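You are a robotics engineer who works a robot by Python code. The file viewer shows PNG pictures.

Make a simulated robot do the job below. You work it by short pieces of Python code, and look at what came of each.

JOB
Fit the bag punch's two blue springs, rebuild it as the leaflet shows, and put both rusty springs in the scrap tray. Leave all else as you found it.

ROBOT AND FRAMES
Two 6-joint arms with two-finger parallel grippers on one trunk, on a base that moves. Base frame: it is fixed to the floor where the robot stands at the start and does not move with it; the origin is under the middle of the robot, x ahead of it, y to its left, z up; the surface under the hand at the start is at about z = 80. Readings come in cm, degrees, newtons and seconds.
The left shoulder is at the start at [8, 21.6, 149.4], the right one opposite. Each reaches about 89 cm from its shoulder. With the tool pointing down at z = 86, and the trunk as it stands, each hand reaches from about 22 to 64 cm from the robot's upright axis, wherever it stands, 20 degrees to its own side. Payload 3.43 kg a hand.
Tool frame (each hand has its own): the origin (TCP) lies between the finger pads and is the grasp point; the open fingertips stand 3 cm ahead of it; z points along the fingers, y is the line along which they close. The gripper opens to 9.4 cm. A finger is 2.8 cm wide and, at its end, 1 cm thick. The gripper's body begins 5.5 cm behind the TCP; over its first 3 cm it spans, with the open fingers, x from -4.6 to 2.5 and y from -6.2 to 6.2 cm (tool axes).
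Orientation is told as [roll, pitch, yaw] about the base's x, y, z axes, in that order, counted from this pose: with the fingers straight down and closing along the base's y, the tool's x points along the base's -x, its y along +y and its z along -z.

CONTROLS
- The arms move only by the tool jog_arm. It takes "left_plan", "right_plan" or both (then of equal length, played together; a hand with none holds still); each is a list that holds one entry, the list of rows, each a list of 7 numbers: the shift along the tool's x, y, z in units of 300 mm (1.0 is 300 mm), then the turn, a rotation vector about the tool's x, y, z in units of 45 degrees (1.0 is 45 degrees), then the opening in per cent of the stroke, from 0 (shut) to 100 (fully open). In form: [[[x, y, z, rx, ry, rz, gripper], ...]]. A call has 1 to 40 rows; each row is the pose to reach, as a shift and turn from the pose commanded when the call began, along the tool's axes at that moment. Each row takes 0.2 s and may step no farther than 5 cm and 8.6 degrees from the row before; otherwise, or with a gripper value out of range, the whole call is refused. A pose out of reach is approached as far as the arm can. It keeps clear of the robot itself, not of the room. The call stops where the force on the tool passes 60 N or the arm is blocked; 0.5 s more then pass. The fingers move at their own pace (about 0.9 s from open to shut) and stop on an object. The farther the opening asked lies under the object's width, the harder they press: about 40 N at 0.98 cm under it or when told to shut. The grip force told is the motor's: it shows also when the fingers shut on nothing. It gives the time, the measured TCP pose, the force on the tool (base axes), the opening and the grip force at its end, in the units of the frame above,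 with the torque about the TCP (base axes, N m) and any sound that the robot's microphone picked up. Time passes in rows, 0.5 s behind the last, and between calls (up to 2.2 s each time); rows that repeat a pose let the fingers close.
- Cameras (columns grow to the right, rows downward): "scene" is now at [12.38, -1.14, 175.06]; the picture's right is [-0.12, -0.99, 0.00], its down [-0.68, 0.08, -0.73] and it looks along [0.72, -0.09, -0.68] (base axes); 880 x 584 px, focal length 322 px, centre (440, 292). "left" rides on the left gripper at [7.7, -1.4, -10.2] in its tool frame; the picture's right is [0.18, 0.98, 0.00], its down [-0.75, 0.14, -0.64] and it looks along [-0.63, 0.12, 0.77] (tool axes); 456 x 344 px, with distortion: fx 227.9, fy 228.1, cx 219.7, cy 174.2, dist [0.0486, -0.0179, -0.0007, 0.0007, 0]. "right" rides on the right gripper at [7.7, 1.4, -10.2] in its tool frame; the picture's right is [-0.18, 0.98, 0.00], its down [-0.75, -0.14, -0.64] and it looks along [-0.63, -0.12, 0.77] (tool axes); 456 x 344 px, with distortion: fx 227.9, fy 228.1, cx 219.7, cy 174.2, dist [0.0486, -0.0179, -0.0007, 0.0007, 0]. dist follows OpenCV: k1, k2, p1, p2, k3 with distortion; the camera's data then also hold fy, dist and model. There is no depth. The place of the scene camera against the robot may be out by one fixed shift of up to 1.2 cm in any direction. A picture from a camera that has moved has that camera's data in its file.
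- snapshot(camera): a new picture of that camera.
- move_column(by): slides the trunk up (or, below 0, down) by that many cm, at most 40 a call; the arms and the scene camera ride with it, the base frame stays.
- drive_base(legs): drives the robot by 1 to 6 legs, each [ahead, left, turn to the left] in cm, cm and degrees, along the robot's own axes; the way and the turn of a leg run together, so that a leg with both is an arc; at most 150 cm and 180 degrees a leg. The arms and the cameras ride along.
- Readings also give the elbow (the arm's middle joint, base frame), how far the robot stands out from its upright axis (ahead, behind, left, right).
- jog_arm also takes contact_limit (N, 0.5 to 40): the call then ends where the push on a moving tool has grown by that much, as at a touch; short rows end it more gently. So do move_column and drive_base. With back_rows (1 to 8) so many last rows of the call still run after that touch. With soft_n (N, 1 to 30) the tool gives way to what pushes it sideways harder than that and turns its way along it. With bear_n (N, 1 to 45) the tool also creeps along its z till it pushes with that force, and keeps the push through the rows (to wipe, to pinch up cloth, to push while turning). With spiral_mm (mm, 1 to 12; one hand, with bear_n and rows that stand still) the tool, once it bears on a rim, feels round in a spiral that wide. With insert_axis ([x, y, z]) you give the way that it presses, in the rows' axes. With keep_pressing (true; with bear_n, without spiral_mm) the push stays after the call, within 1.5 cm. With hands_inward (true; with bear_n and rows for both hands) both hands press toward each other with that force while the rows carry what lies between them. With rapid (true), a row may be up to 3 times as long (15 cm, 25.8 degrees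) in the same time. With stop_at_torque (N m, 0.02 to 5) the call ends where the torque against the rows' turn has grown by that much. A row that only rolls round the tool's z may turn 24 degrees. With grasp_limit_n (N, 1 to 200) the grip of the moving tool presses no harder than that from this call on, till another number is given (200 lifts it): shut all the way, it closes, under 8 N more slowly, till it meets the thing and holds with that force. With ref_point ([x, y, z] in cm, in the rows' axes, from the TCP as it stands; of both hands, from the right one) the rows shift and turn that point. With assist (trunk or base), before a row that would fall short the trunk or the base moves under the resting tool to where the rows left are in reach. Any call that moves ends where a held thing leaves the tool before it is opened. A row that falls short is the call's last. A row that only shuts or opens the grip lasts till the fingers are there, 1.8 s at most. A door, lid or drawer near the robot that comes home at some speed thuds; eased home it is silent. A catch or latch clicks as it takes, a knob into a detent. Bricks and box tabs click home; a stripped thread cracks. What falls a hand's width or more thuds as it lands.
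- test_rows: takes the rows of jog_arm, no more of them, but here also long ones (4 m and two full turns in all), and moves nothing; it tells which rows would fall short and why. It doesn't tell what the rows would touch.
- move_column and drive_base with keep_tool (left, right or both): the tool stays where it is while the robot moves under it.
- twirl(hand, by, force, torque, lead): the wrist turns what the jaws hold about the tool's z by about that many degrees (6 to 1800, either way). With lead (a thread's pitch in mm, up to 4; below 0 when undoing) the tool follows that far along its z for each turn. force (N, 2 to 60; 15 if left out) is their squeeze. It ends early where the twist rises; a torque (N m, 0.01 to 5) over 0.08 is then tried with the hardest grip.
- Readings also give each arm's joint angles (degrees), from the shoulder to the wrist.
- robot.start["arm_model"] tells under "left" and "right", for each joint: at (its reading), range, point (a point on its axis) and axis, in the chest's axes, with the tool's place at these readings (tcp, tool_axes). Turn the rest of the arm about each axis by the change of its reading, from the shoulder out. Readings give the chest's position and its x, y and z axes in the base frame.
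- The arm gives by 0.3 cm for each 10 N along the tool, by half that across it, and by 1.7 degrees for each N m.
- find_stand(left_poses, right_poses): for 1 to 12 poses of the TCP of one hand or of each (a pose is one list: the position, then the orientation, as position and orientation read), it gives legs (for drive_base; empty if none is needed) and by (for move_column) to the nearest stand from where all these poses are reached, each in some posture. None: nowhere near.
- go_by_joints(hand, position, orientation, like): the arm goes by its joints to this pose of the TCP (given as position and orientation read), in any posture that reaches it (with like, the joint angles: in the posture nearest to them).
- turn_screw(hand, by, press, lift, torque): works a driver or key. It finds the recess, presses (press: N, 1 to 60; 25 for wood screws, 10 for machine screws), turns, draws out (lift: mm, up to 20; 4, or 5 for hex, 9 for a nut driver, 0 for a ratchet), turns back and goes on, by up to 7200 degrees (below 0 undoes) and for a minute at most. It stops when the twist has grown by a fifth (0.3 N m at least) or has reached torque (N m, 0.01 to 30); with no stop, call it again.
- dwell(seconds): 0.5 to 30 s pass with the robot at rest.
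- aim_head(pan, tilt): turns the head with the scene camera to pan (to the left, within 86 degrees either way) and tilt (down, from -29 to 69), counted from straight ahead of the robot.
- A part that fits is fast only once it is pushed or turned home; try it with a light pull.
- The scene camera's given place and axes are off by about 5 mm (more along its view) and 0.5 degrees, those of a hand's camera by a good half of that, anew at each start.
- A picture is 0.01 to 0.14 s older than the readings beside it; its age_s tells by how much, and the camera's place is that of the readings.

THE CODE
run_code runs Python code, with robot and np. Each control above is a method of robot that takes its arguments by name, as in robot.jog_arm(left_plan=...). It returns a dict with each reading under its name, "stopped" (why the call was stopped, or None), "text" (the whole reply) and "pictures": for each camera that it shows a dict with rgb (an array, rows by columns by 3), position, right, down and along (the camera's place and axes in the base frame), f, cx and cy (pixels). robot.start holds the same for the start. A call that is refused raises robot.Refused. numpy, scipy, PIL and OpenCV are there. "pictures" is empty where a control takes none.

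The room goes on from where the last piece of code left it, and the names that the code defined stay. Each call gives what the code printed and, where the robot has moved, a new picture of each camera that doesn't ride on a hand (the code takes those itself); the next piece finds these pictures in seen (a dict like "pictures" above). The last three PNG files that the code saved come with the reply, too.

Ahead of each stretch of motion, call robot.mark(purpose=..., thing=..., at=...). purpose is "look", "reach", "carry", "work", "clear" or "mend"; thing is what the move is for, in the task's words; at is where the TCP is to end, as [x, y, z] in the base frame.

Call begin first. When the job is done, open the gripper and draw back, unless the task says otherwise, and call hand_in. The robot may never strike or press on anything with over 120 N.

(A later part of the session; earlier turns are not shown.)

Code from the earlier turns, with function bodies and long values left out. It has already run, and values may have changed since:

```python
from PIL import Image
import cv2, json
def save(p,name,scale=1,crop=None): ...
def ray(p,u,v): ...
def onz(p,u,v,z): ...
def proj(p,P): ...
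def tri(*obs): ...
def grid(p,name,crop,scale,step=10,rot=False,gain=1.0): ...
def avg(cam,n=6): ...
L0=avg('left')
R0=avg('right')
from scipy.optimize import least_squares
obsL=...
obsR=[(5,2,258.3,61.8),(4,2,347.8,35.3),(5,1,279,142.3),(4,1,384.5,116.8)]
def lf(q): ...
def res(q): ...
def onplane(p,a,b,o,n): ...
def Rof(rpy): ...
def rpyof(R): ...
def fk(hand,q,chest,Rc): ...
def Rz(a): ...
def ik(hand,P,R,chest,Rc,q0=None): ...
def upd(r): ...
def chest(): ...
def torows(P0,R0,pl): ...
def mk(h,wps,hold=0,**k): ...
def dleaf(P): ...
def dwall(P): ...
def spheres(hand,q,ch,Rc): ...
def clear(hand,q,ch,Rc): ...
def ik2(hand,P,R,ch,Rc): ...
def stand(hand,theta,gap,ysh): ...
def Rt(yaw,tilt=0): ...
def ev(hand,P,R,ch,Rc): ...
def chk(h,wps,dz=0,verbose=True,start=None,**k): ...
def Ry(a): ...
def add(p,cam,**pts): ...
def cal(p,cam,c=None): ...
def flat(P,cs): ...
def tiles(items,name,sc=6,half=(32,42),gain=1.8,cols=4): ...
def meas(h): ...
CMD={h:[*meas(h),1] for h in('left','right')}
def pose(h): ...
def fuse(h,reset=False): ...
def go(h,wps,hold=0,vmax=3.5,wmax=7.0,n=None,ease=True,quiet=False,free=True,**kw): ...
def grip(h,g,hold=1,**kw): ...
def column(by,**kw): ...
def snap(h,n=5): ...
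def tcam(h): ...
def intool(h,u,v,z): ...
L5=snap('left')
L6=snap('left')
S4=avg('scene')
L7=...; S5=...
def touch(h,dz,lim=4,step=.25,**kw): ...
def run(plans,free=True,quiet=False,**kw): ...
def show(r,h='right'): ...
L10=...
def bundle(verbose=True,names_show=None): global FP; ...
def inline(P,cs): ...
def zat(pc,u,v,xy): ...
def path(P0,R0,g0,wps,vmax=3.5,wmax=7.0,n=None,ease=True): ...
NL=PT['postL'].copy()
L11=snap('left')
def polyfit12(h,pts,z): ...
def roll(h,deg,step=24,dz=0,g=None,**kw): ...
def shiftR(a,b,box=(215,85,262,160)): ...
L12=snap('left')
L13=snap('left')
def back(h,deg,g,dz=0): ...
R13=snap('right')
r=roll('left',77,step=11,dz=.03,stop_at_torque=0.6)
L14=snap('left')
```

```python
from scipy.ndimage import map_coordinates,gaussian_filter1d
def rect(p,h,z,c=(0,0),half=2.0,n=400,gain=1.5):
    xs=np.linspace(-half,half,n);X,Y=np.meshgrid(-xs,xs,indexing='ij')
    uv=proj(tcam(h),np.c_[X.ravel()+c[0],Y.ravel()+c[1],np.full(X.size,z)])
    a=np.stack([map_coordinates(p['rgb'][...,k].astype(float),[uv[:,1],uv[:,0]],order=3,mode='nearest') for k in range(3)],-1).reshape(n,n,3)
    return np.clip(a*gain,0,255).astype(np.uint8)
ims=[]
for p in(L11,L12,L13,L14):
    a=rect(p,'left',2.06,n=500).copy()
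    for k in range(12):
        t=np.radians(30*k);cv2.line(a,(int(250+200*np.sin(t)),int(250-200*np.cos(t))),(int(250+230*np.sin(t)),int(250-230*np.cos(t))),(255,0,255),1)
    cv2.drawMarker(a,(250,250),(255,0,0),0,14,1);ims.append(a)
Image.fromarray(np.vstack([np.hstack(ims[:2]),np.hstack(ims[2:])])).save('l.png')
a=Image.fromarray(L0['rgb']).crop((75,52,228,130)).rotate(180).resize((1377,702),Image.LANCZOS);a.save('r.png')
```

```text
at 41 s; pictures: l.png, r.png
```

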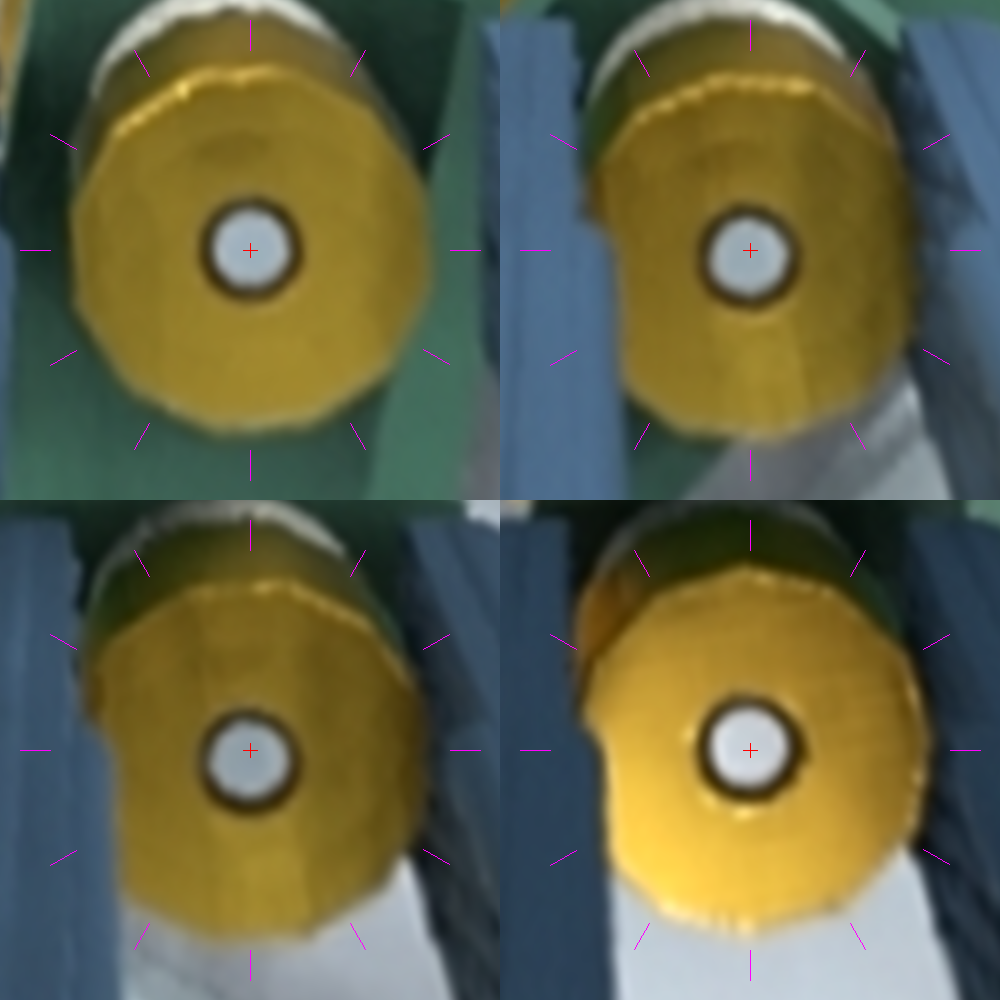

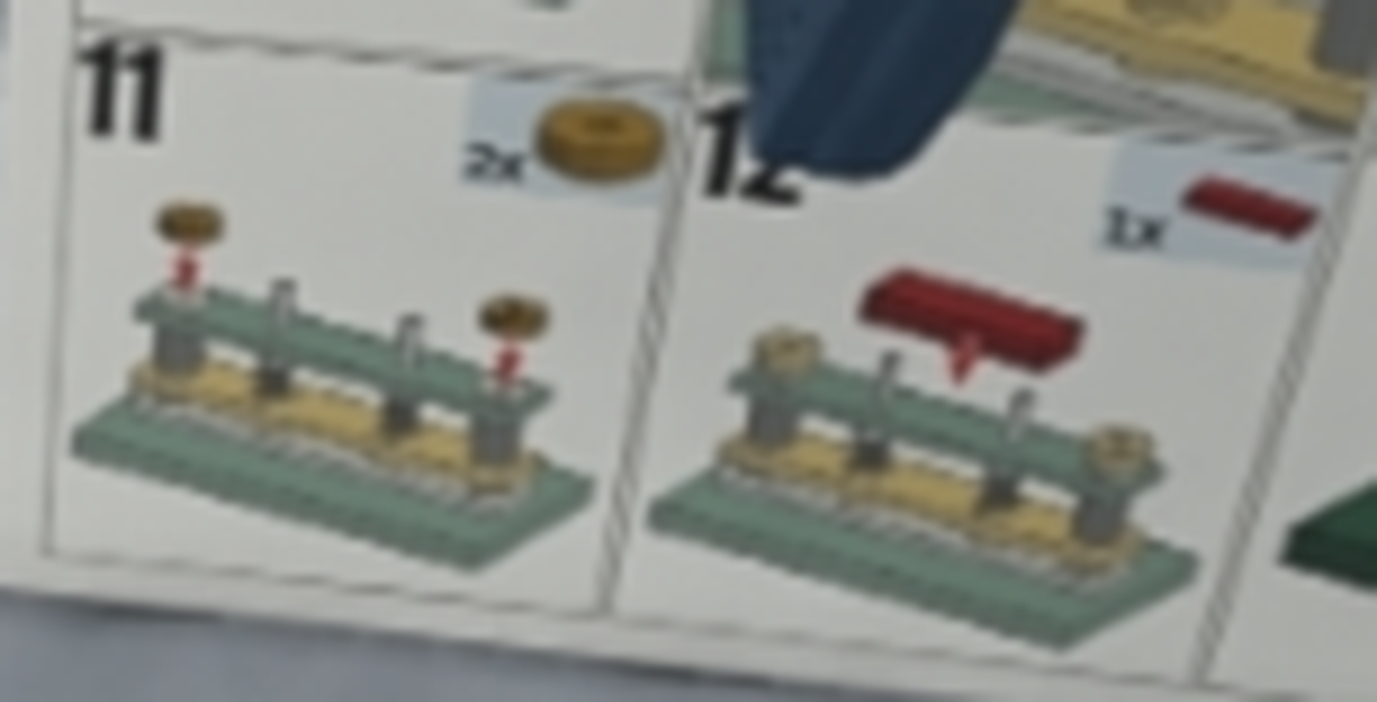

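```python
NUTL_G=pose('left')
r=touch('left',1.2,12,.15)
L15=snap('left')
tiles([(L14,(219,135)),(L15,(219,135))],'l.png',sc=7,half=(50,55),gain=1.4,cols=2)
```

```text
l t 42.5 STOP | pos [86.14, 1.16, 92.94] ori [0.0, 0.0, 110.6] F [1.6, -1.0, 0.2] T [-0.06, -0.03, 0.2] w 2.81 ff 40.3 elbow 49.1 J7 115.1
   >> ["stopped in row 5 (left hand): the force on the tool changed by as much as was asked; the commanded pose now lies on the row's line, as far along as the tool got"]
    dev [-0.02 -0.01 -0.02] 0.6 cmd [86.15  1.17 92.95]
at 43 s; pictures: scene, l.png
```

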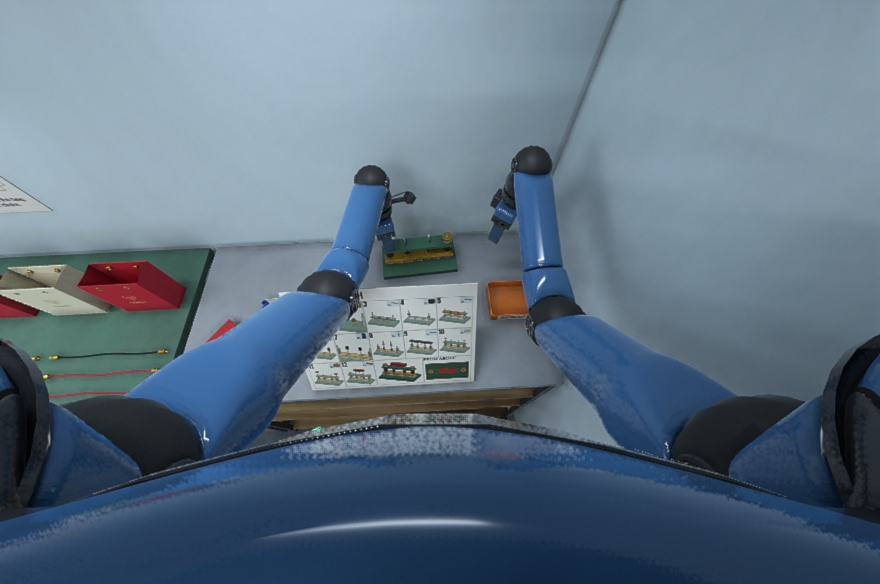

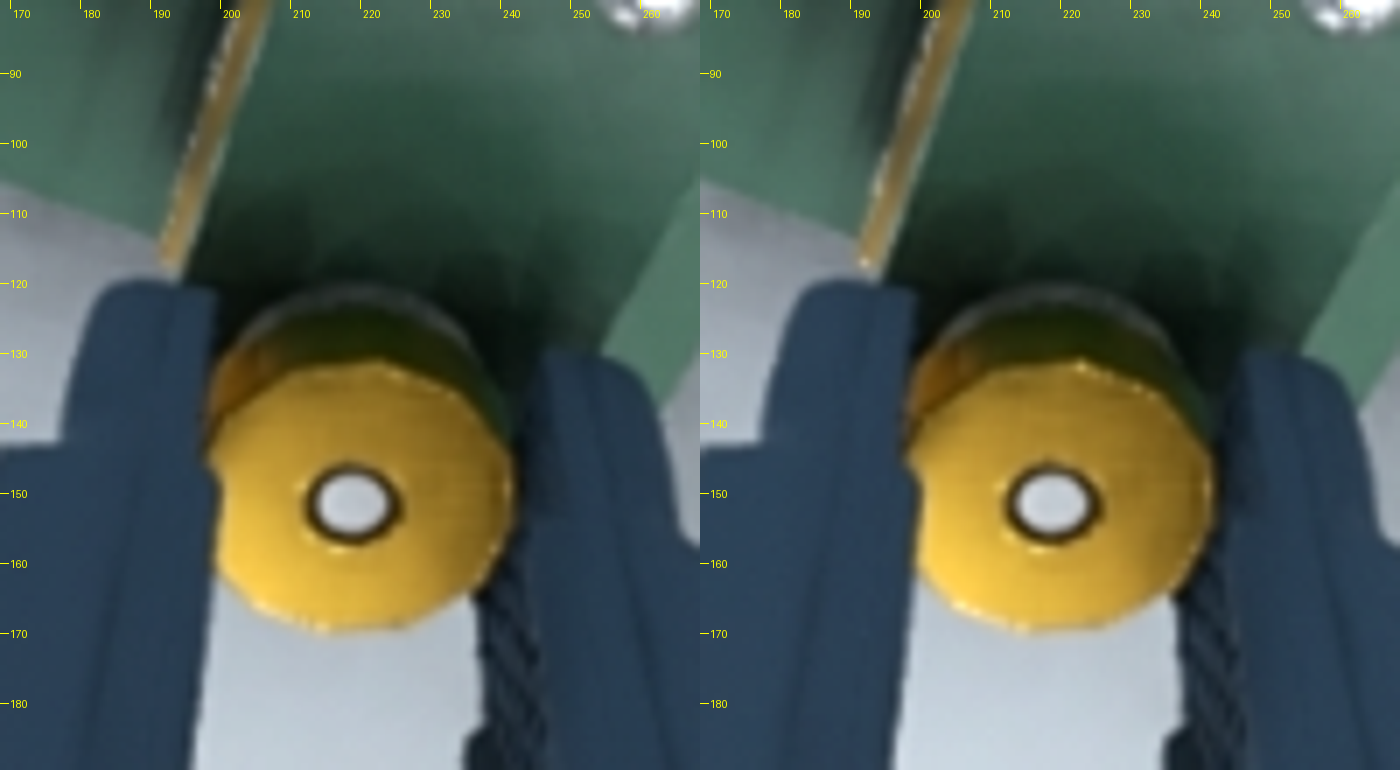

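```python
def outline(p,h,z,r0,r1,angs,c=(0,0),ch=None,sign=-1):
    rs=np.linspace(r0,r1,60);out=[];img=p['rgb'].astype(float);f=img[...,0]-img[...,2]*.5 if ch is None else ch(img)
    for a in np.radians(angs):
        uv=proj(tcam(h),np.c_[c[0]+rs*np.cos(a),c[1]+rs*np.sin(a),np.full(60,z)])
        v=map_coordinates(f,[uv[:,1],uv[:,0]],order=3);g=gaussian_filter1d(v,2,order=1,mode='nearest');g=np.abs(g) if sign==0 else g*sign
        out.append(rs[np.argmax(g)])
    return np.array(out)
for nm,p in(('11',L11),('12',L12),('13',L13),('14',L14),('15',L15)):
    an=np.arange(0,360,10.);rr=outline(p,'left',2.06,.15,.42,an,ch=lambda i:i[...,2])
    A=np.c_[np.ones(36),np.cos(np.radians(an)),np.sin(np.radians(an))];cp=np.linalg.lstsq(A,rr,rcond=None)[0]
    rr=outline(p,'left',2.06,.3,.55,an,c=cp[1:],ch=lambda i:i[...,0],sign=1);ch_=np.linalg.lstsq(A,rr,rcond=None)[0]
    print(nm,'post r,c',cp.round(3).tolist(),'ring r, rel c',ch_.round(3).tolist())
lc=lambda p:cal(p,'left')
print('yellow top FL',tri((lc(L10),239.5,75),(lc(L11),202.7,81),(lc(L12),218.7,78),(lc(L13),248.5,101)))
print('grey top FL',tri((lc(L10),238.5,70),(lc(L11),203.3,75),(lc(L12),218.5,71.5),(lc(L13),247,92.5)))
```

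```text
11 post r,c [0.301, 0.011, 0.009] ring r, rel c [0.42, -0.009, -0.0]
12 post r,c [0.299, -0.058, -0.013] ring r, rel c [0.422, -0.006, 0.003]
13 post r,c [0.299, -0.084, -0.008] ring r, rel c [0.425, -0.017, 0.004]
14 post r,c [0.307, 0.019, -0.01] ring r, rel c [0.436, -0.014, 0.007]
15 post r,c [0.306, 0.021, -0.01] ring r, rel c [0.434, -0.013, 0.007]
yellow top FL (array([83.99,  2.47, 84.5 ]), [0.04, 0.11, 0.05, 0.04])
grey top FL (array([83.96,  2.44, 82.94]), [0.06, 0.09, 0.04, 0.03])
at 43 s; pictures: none, as the robot has not moved
```

```python
def nutfit(p,h,z=2.06,an=None,verbose=True,c0=None):
    a0=np.arange(0,360,10.);c=np.zeros(2) if c0 is None else np.array(c0,float)
    for it in range(2):
        rr=outline(p,h,z,.15,.42,a0,c=c,ch=lambda i:i[...,2]);A=np.c_[np.ones(36),np.cos(np.radians(a0)),np.sin(np.radians(a0))];c=c+np.linalg.lstsq(A,rr,rcond=None)[0][1:]
    an=np.arange(135,226,1.5) if an is None else an
    rr=outline(p,h,z,1.25,1.75,an,c=c,ch=lambda i:(i[...,0]-i[...,2])/(i.sum(2)+30)*200)
    def m(x,ph): return x[0]/np.cos(np.radians((an-ph)%30-15))+x[1]*np.cos(np.radians(an))+x[2]*np.sin(np.radians(an))
    best=None
    for ph in np.arange(0,30,.5):
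        f=least_squares(lambda x:np.r_[m(x,ph)-rr,(x[0]-1.445)*20],[1.44,0,0],loss='soft_l1',f_scale=.01)
        if best is None or f.cost<best[0]: best=(f.cost,ph,f.x)
    if verbose: print('post',c.round(3).tolist(),'phase',best[1],'apothem,rel c',best[2].round(3).tolist(),'cost %.4f'%best[0])
    return c,best
for p in(L11,L12,L13,L14,L15): nutfit(p,'left')
```

```text
post [0.011, 0.009] phase 8.5 apothem,rel c [1.445, -0.069, 0.003] cost 0.0069
post [-0.058, -0.013] phase 21.0 apothem,rel c [1.445, -0.001, -0.131] cost 0.0181
post [-0.082, -0.006] phase 11.5 apothem,rel c [1.445, 0.043, -0.005] cost 0.0019
post [0.019, -0.009] phase 2.0 apothem,rel c [1.445, 0.034, 0.002] cost 0.0061
post [0.021, -0.011] phase 2.0 apothem,rel c [1.445, 0.04, -0.002] cost 0.0066
at 43 s; pictures: none, as the robot has not moved
```

```python
r=back('left',-180,44);L16=snap('left')
for p in(L11,L16): nutfit(p,'left')
ims=[rect(p,'left',2.06,half=2.4,n=640,gain=1.7) for p in(L11,L16)]
Image.fromarray(np.hstack(ims)).save('l.png')
```

```text
l t 45.2 ok | pos [86.17, 1.25, 93.1] ori [0.1, -0.1, -69.9] F [-0.3, 0.0, -0.2] T [-0.01, 0.0, 0.02] w 4.1 ff 0.1 elbow 49.2 J7 -65.4
    dev [0.02 0.08 0.15] 0.2 cmd [86.16  1.19 93.  ]
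post [0.011, 0.009] phase 8.5 apothem,rel c [1.445, -0.069, 0.003] cost 0.0069
post [0.003, 0.099] phase 29.0 apothem,rel c [1.445, -0.085, 0.023] cost 0.0081
at 45 s; pictures: scene, l.png
```

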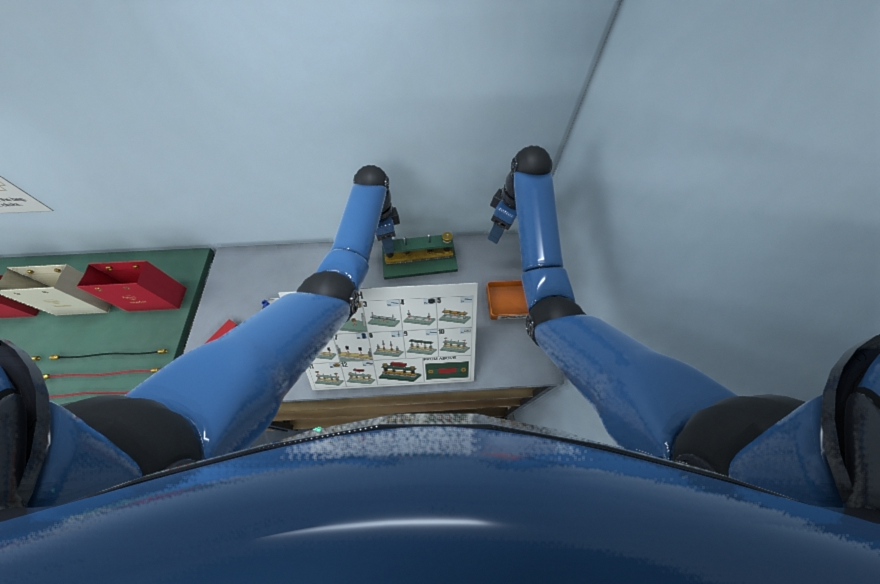

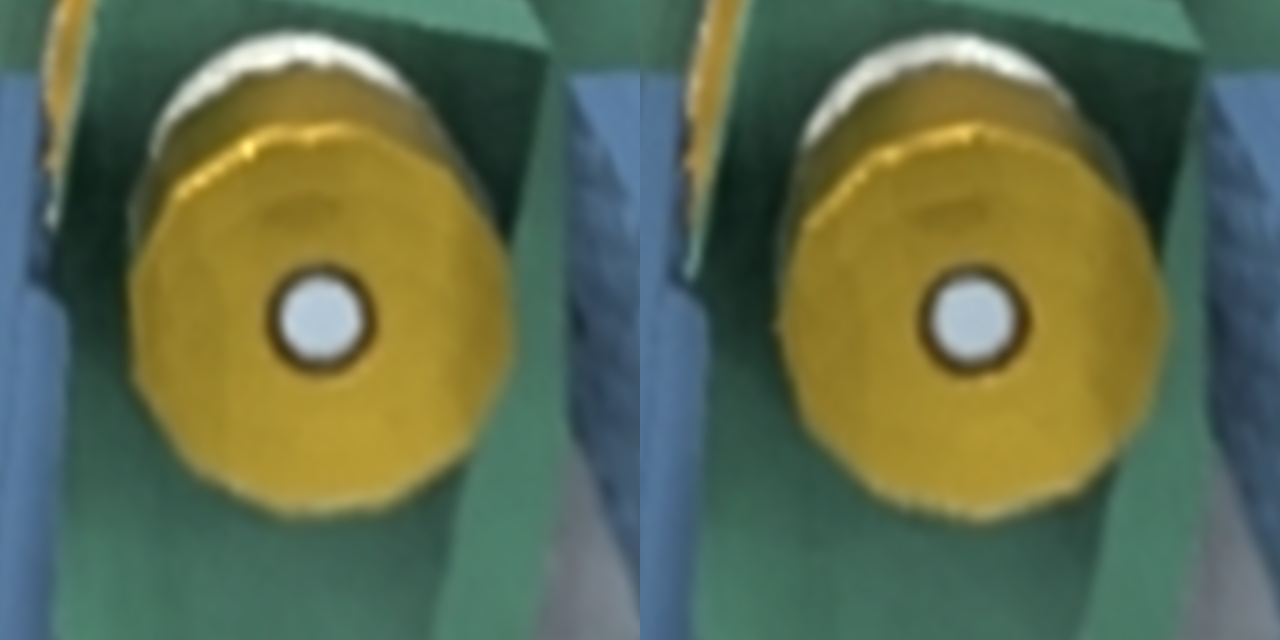

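```python
robot.mark(purpose='work',thing='left brass nut, pull off',at=[NL[0],NL[1],96])
P,R=pose('left')
r=go('left',[(P+[0,0,-.2]+R[:,1]*.08,Rt(-70+14),None)],n=2,ease=False)
r=grip('left',0,hold=0);L17=snap('left');NUTL_G=pose('left')
P,R=pose('left')
r=go('left',[(P+[0,0,.75],None,None)],n=4,ease=False,hold=2,free=False)
L18=snap('left');R18=snap('right')
tiles([(L17,(219,135)),(L18,(219,135)),(R13,(265,140)),(R18,(265,140))],'l.png',sc=6,half=(55,55),gain=1.4,cols=2)
```

```text
l t 46.0 ok | pos [86.21, 1.23, 92.92] ori [0.1, 0.0, -56.1] F [0.3, 0.3, 0.2] T [0.02, -0.03, -0.01] w 4.1 ff 0.0 elbow 48.5 J7 -51.6
    dev [-0.02  0.01  0.12] 0.1 cmd [86.23  1.22 92.83]
l t 46.7 ok | pos [86.25, 1.23, 92.89] ori [0.1, -0.1, -56.3] F [0.4, 0.2, 0.3] T [-0.02, 0.0, -0.12] w 2.73 ff 40.2 elbow 48.2 J7 -51.8
    dev [0.02 0.01 0.06] 0.3 cmd [86.23  1.22 92.83]
l t 48.0 ok | pos [86.26, 1.24, 92.9] ori [-0.3, 0.0, -56.5] F [0.3, -1.2, -18.3] T [-0.01, -0.03, -0.28] w 2.72 ff 40.0 elbow 49.3 J7 -52.1
    dev [ 0.03  0.02 -0.68] 0.6 cmd [86.23  1.22 93.58]
at 48 s; pictures: scene, l.png
```

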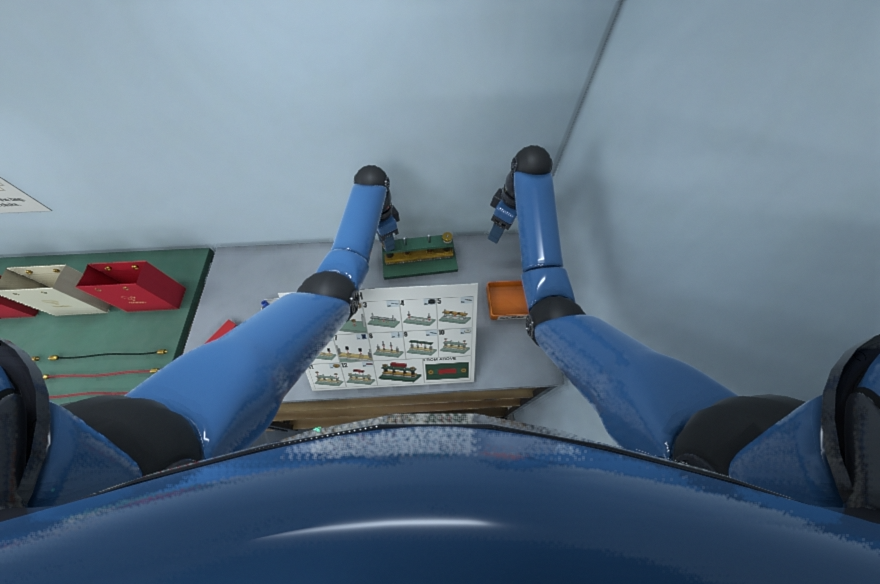

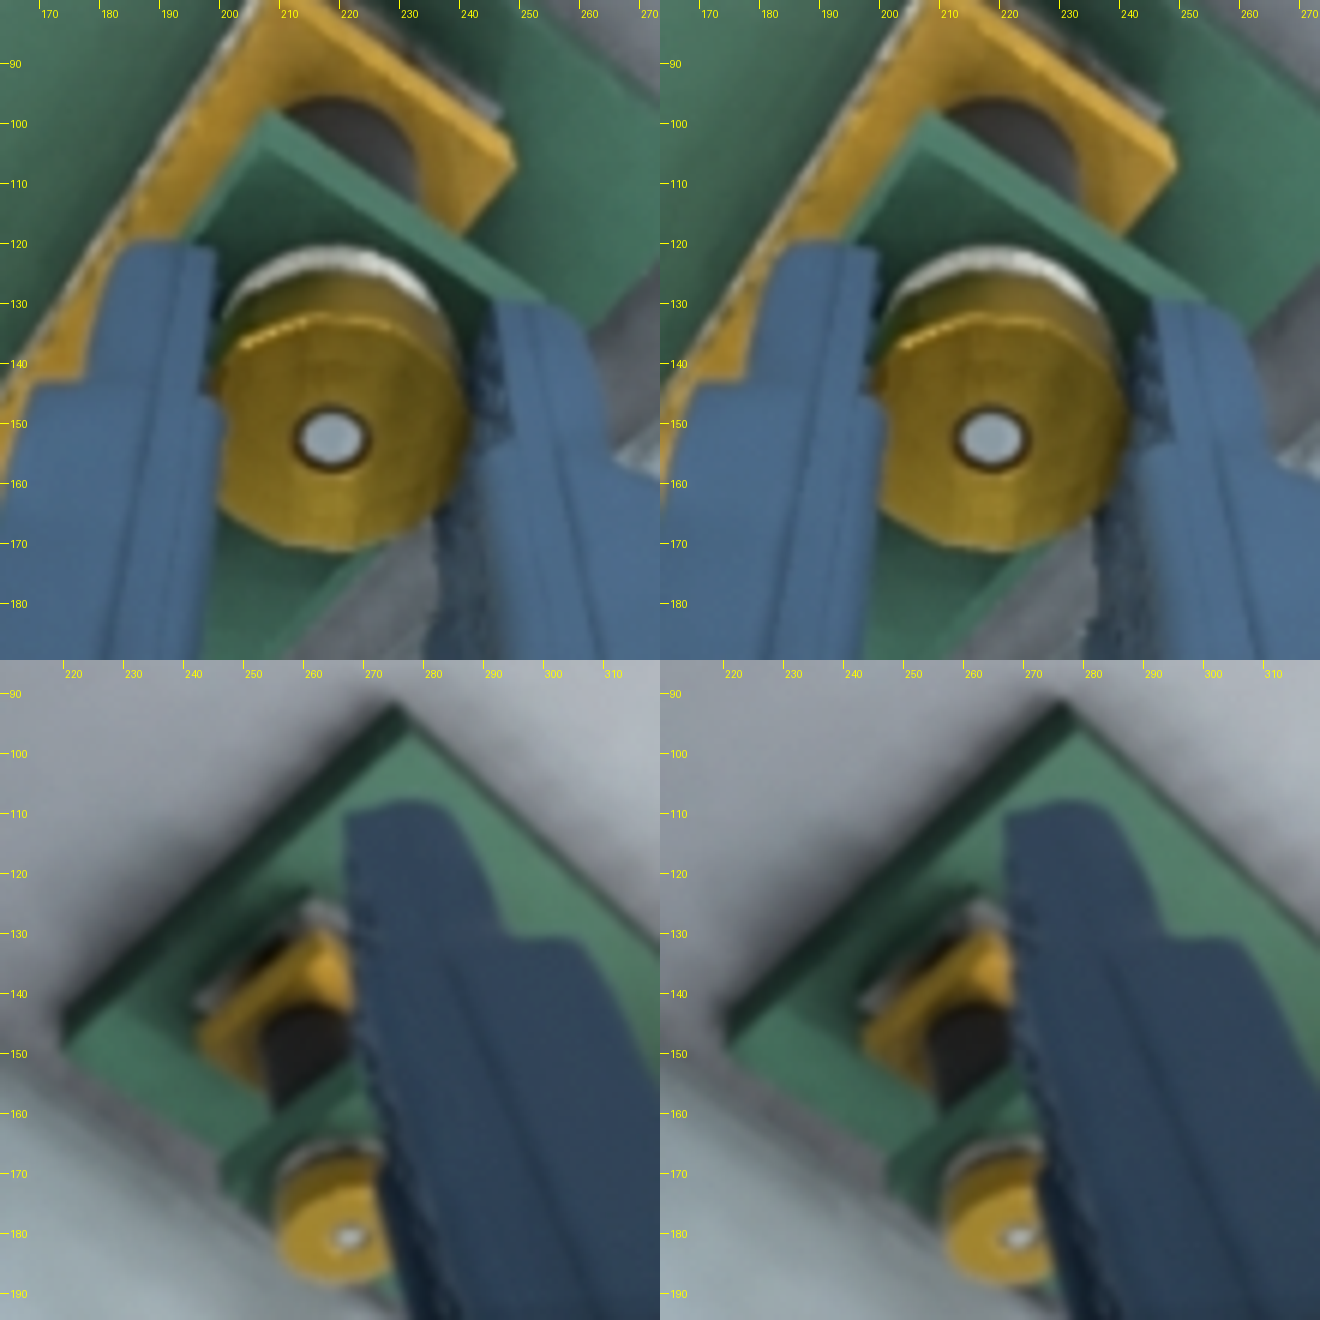

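```python
tiles([(L5,(230,135)),(L6,(230,135)),(L7,(230,135))],'l.png',sc=5,half=(50,92),gain=1.5,cols=3)
tiles([(S4,(418,245)),(S5,(418,245))],'s.png',sc=9,half=(42,35),gain=1.6,cols=2)
a=Image.fromarray(R0['rgb']).crop((255,15,456,135)).rotate(180).resize((1407,840),Image.LANCZOS);a.save('r.png')
```

```text
at 48 s; pictures: l.png, s.png, r.png
```

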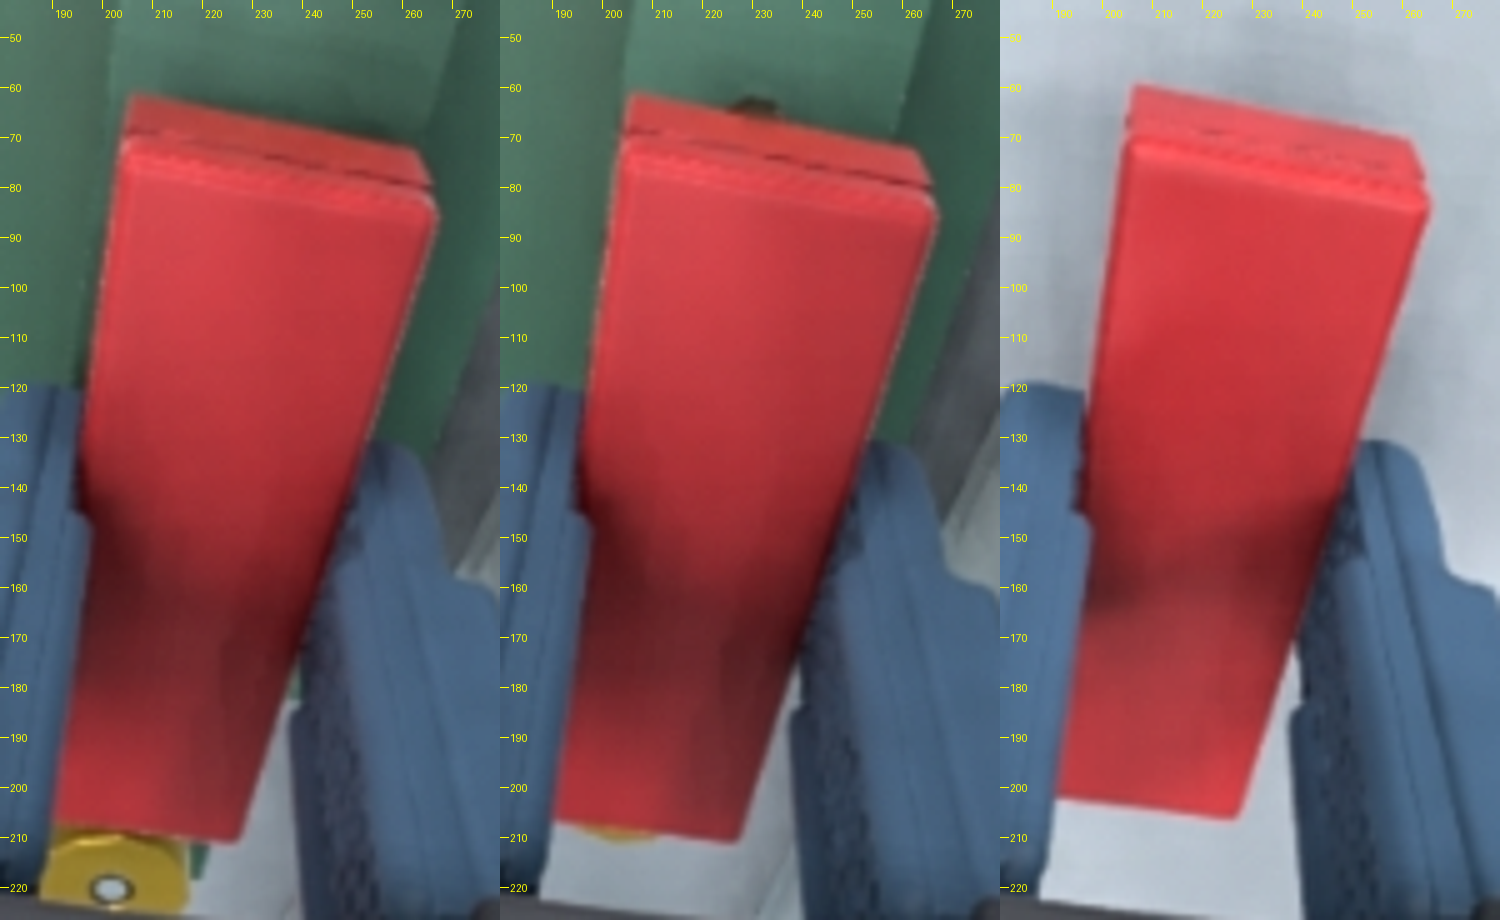

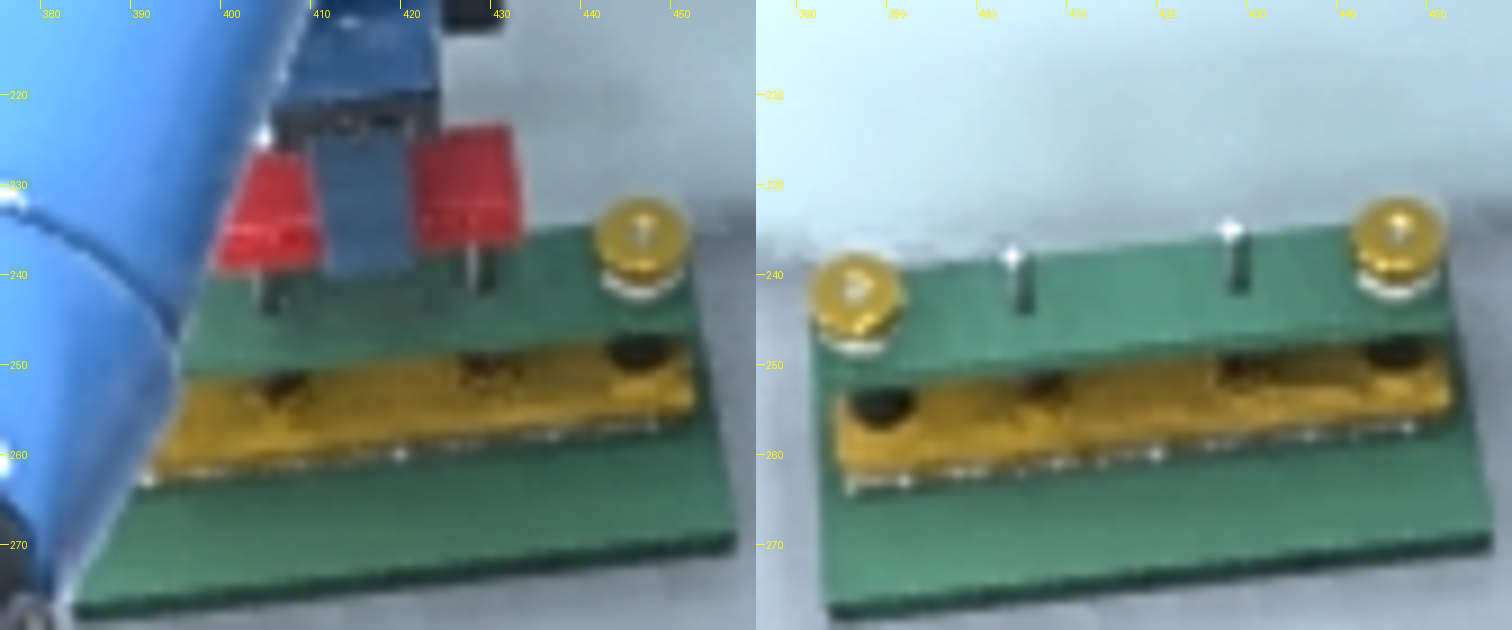

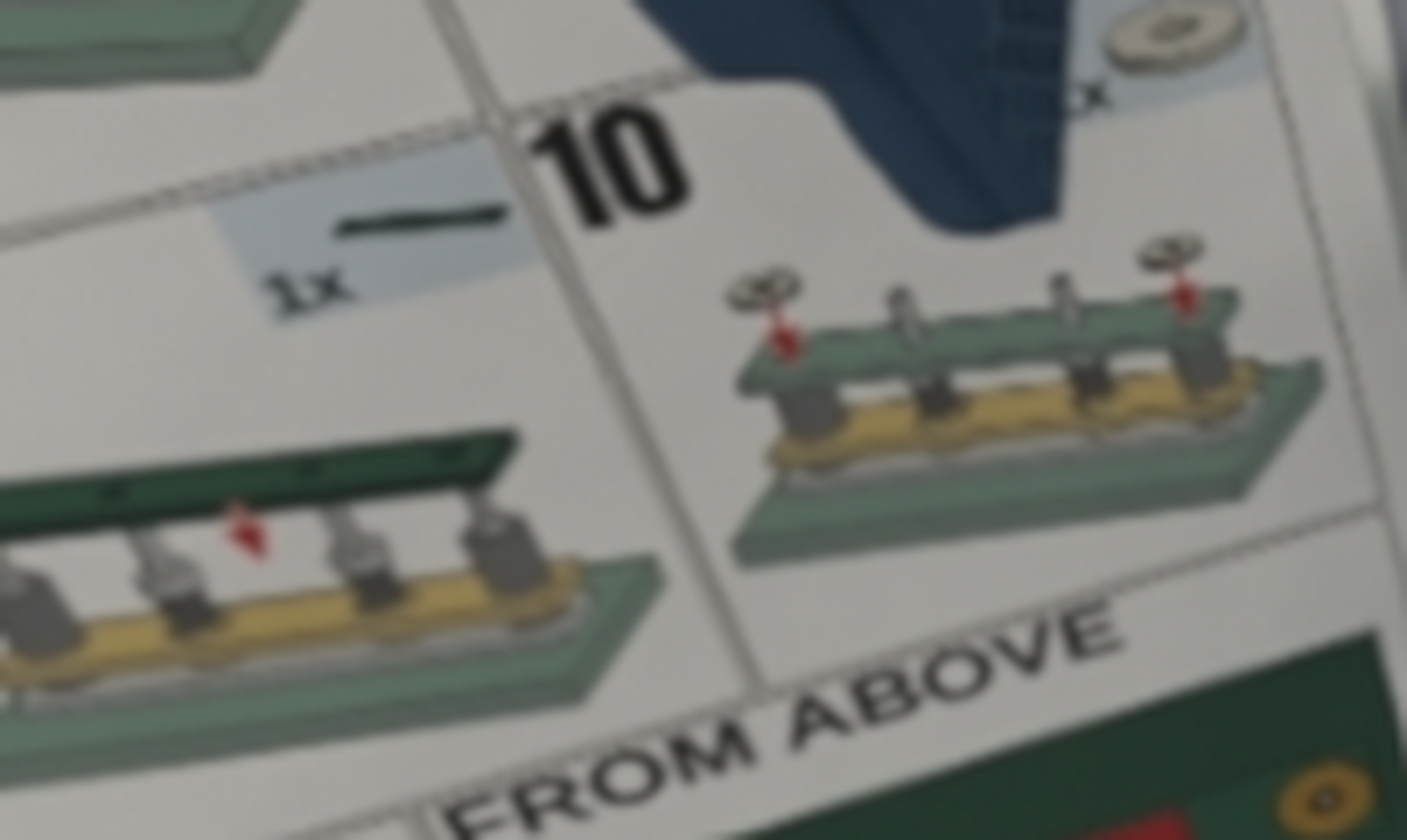

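```python
P,R=pose('left')
r=go('left',[(P+[0,0,.42],None,None)],n=3,ease=False,hold=3,free=False)
L19=snap('left')
tiles([(L18,(219,135)),(L19,(219,135))],'l.png',sc=6,half=(55,55),gain=1.4,cols=2)
```

```text
l t 49.3 ok | pos [86.19, 1.33, 93.21] ori [-0.2, 0.1, -56.8] F [-3.3, -2.1, -21.9] T [-0.03, 0.05, -0.38] w 2.73 ff 39.6 elbow 49.7 J7 -52.3
    dev [-0.04  0.11 -0.79] 0.8 cmd [86.19  1.33 93.21]
at 49 s; pictures: scene, l.png
```

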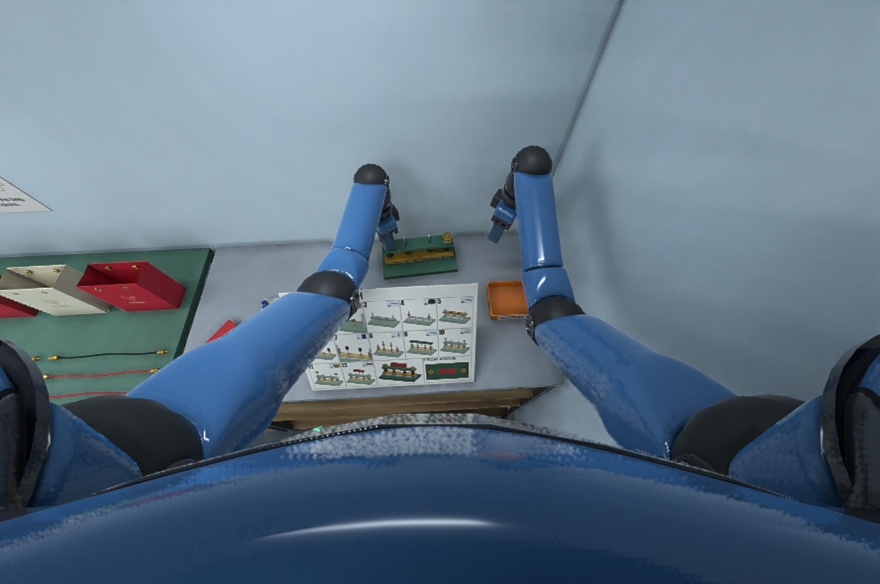

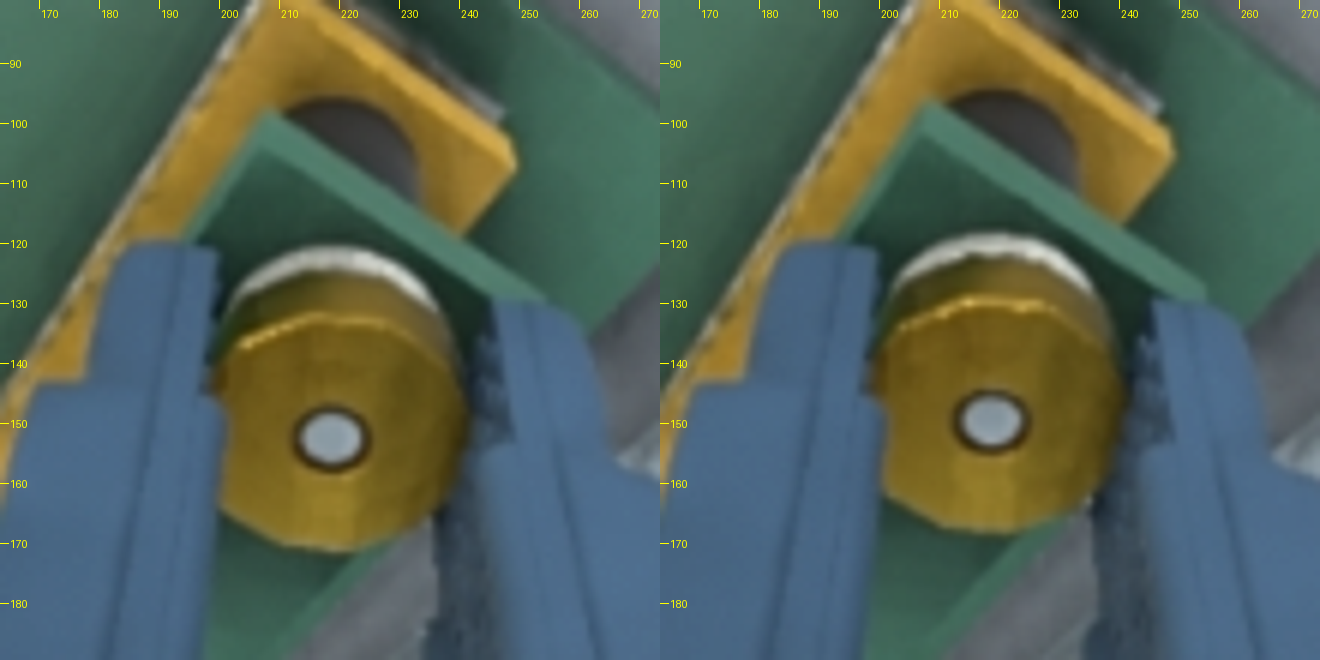

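```python
CMD['left']=[np.array([86.23,1.22,94.0]),Rt(-56),3]
robot.mark(purpose='work',thing='left brass nut, undo',at=[NL[0],NL[1],92.8])
r=go('left',[([86.21,1.22,93.25],None,None)],n=2,ease=False,free=False)
r=run({'left':[[0,0,0,0,0,0,40.],[0,0,.55/30,0,0,0,40.],[0,0,.55/30,0,0,0,40.],[0,0,.55/30,0,0,0,0.]]},free=False)
L20=snap('left')
r=roll('left',-45,step=7.5,stop_at_torque=0.5)
L21=snap('left')
for p in(L20,L21): nutfit(p,'left')
Image.fromarray(np.hstack([rect(p,'left',1.85,half=2.4,n=640,gain=1.7) for p in(L20,L21)])).save('l.png')
```

```text
l t 50.0 ok | pos [86.18, 1.33, 93.22] ori [-0.2, 0.0, -56.7] F [-1.7, -0.5, -5.6] T [0.1, 0.1, -0.33] w 2.73 ff 40.1 elbow 48.9 J7 -52.3
    dev [-0.03  0.11 -0.03] 0.7 cmd [86.21  1.22 93.25]
l t 52.8 ok | pos [86.1, 1.29, 92.64] ori [0.0, -0.1, -56.2] F [2.1, 1.7, -0.1] T [0.01, -0.07, -0.08] w 2.73 ff 40.3 elbow 48.0 J7 -51.7
    dev [-0.11  0.07 -0.06] 0.2 cmd [86.21  1.22 92.7 ]
l t 53.6 STOP | pos [86.11, 1.28, 92.65] ori [0.1, -0.1, -61.6] F [1.9, 0.7, 0.1] T [-0.01, -0.21, 0.02] w 2.7 ff 39.8 elbow 48.3 J7 -57.2
   >> ['stopped in row 3 (left hand): the torque grew by the amount asked; the commanded pose is now the measured one']
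    dev [-0.1   0.06 -0.05] 0.1 cmd [86.21  1.22 92.7 ]
post [-0.226, 0.026] phase 14.0 apothem,rel c [1.445, -0.111, -0.106] cost 0.0124
post [-0.199, 0.03] phase 5.5 apothem,rel c [1.445, -0.142, -0.045] cost 0.0099
at 54 s; pictures: scene, l.png
```

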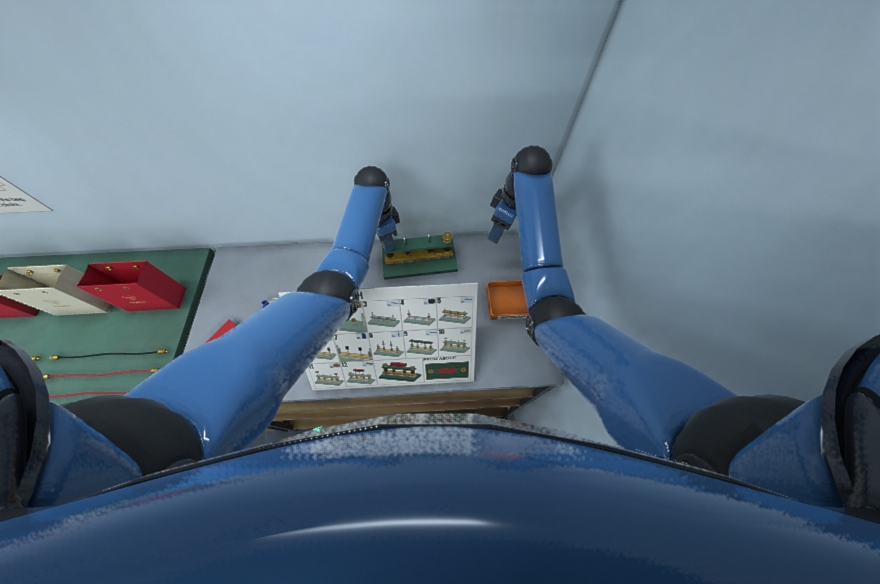

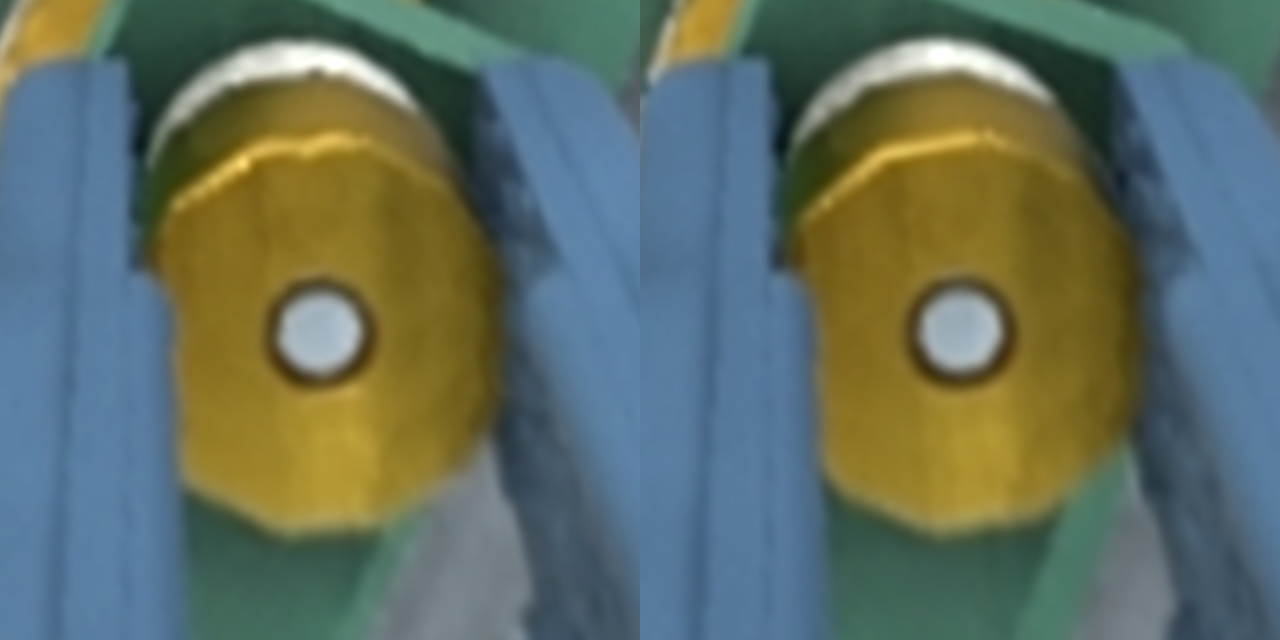

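```python
def leafrect(p,ob,c0,c1,r0,r1,px=330):
    src=np.array([[c,rw*1.096] for c,rw,_,_ in ob],np.float32)
    K=np.array([[p['f'],0,p['cx']],[0,p.get('fy',p['f']),p['cy']],[0,0,1]]);D=np.array(p.get('dist',np.zeros(5)),float)
    dst=cv2.undistortPoints(np.array([[[a,b]] for _,_,a,b in ob],np.float32),K,D)[:,0]
    H,_=cv2.findHomography(src,dst)
    X,Y=np.meshgrid(np.arange(c0,c1,1/px),np.arange(r0*1.096,r1*1.096,1/px));q=np.c_[X.ravel(),Y.ravel(),np.ones(X.size)]@H.T
    q=q/q[:,2:];uv=cv2.projectPoints(q.astype(np.float64),np.zeros(3),np.zeros(3),K,D)[0][:,0].astype(np.float32)
    return cv2.remap(p['rgb'],uv[:,0].reshape(X.shape),uv[:,1].reshape(X.shape),cv2.INTER_LANCZOS4)
def sharp(a,s=5,k=1.0,g=1.2):
    a=a.astype(float);return np.clip((a+k*(a-cv2.GaussianBlur(a,(0,0),s)))*g,0,255).astype(np.uint8)
Image.fromarray(sharp(leafrect(L0,obsL,0,3.5,0.9,3,420))).save('l.png')
Image.fromarray(sharp(leafrect(R0,obsR,2.9,5,0.2,2.6,480),7,1,1.4)).save('r.png')
```

```text
at 54 s; pictures: l.png, r.png
```

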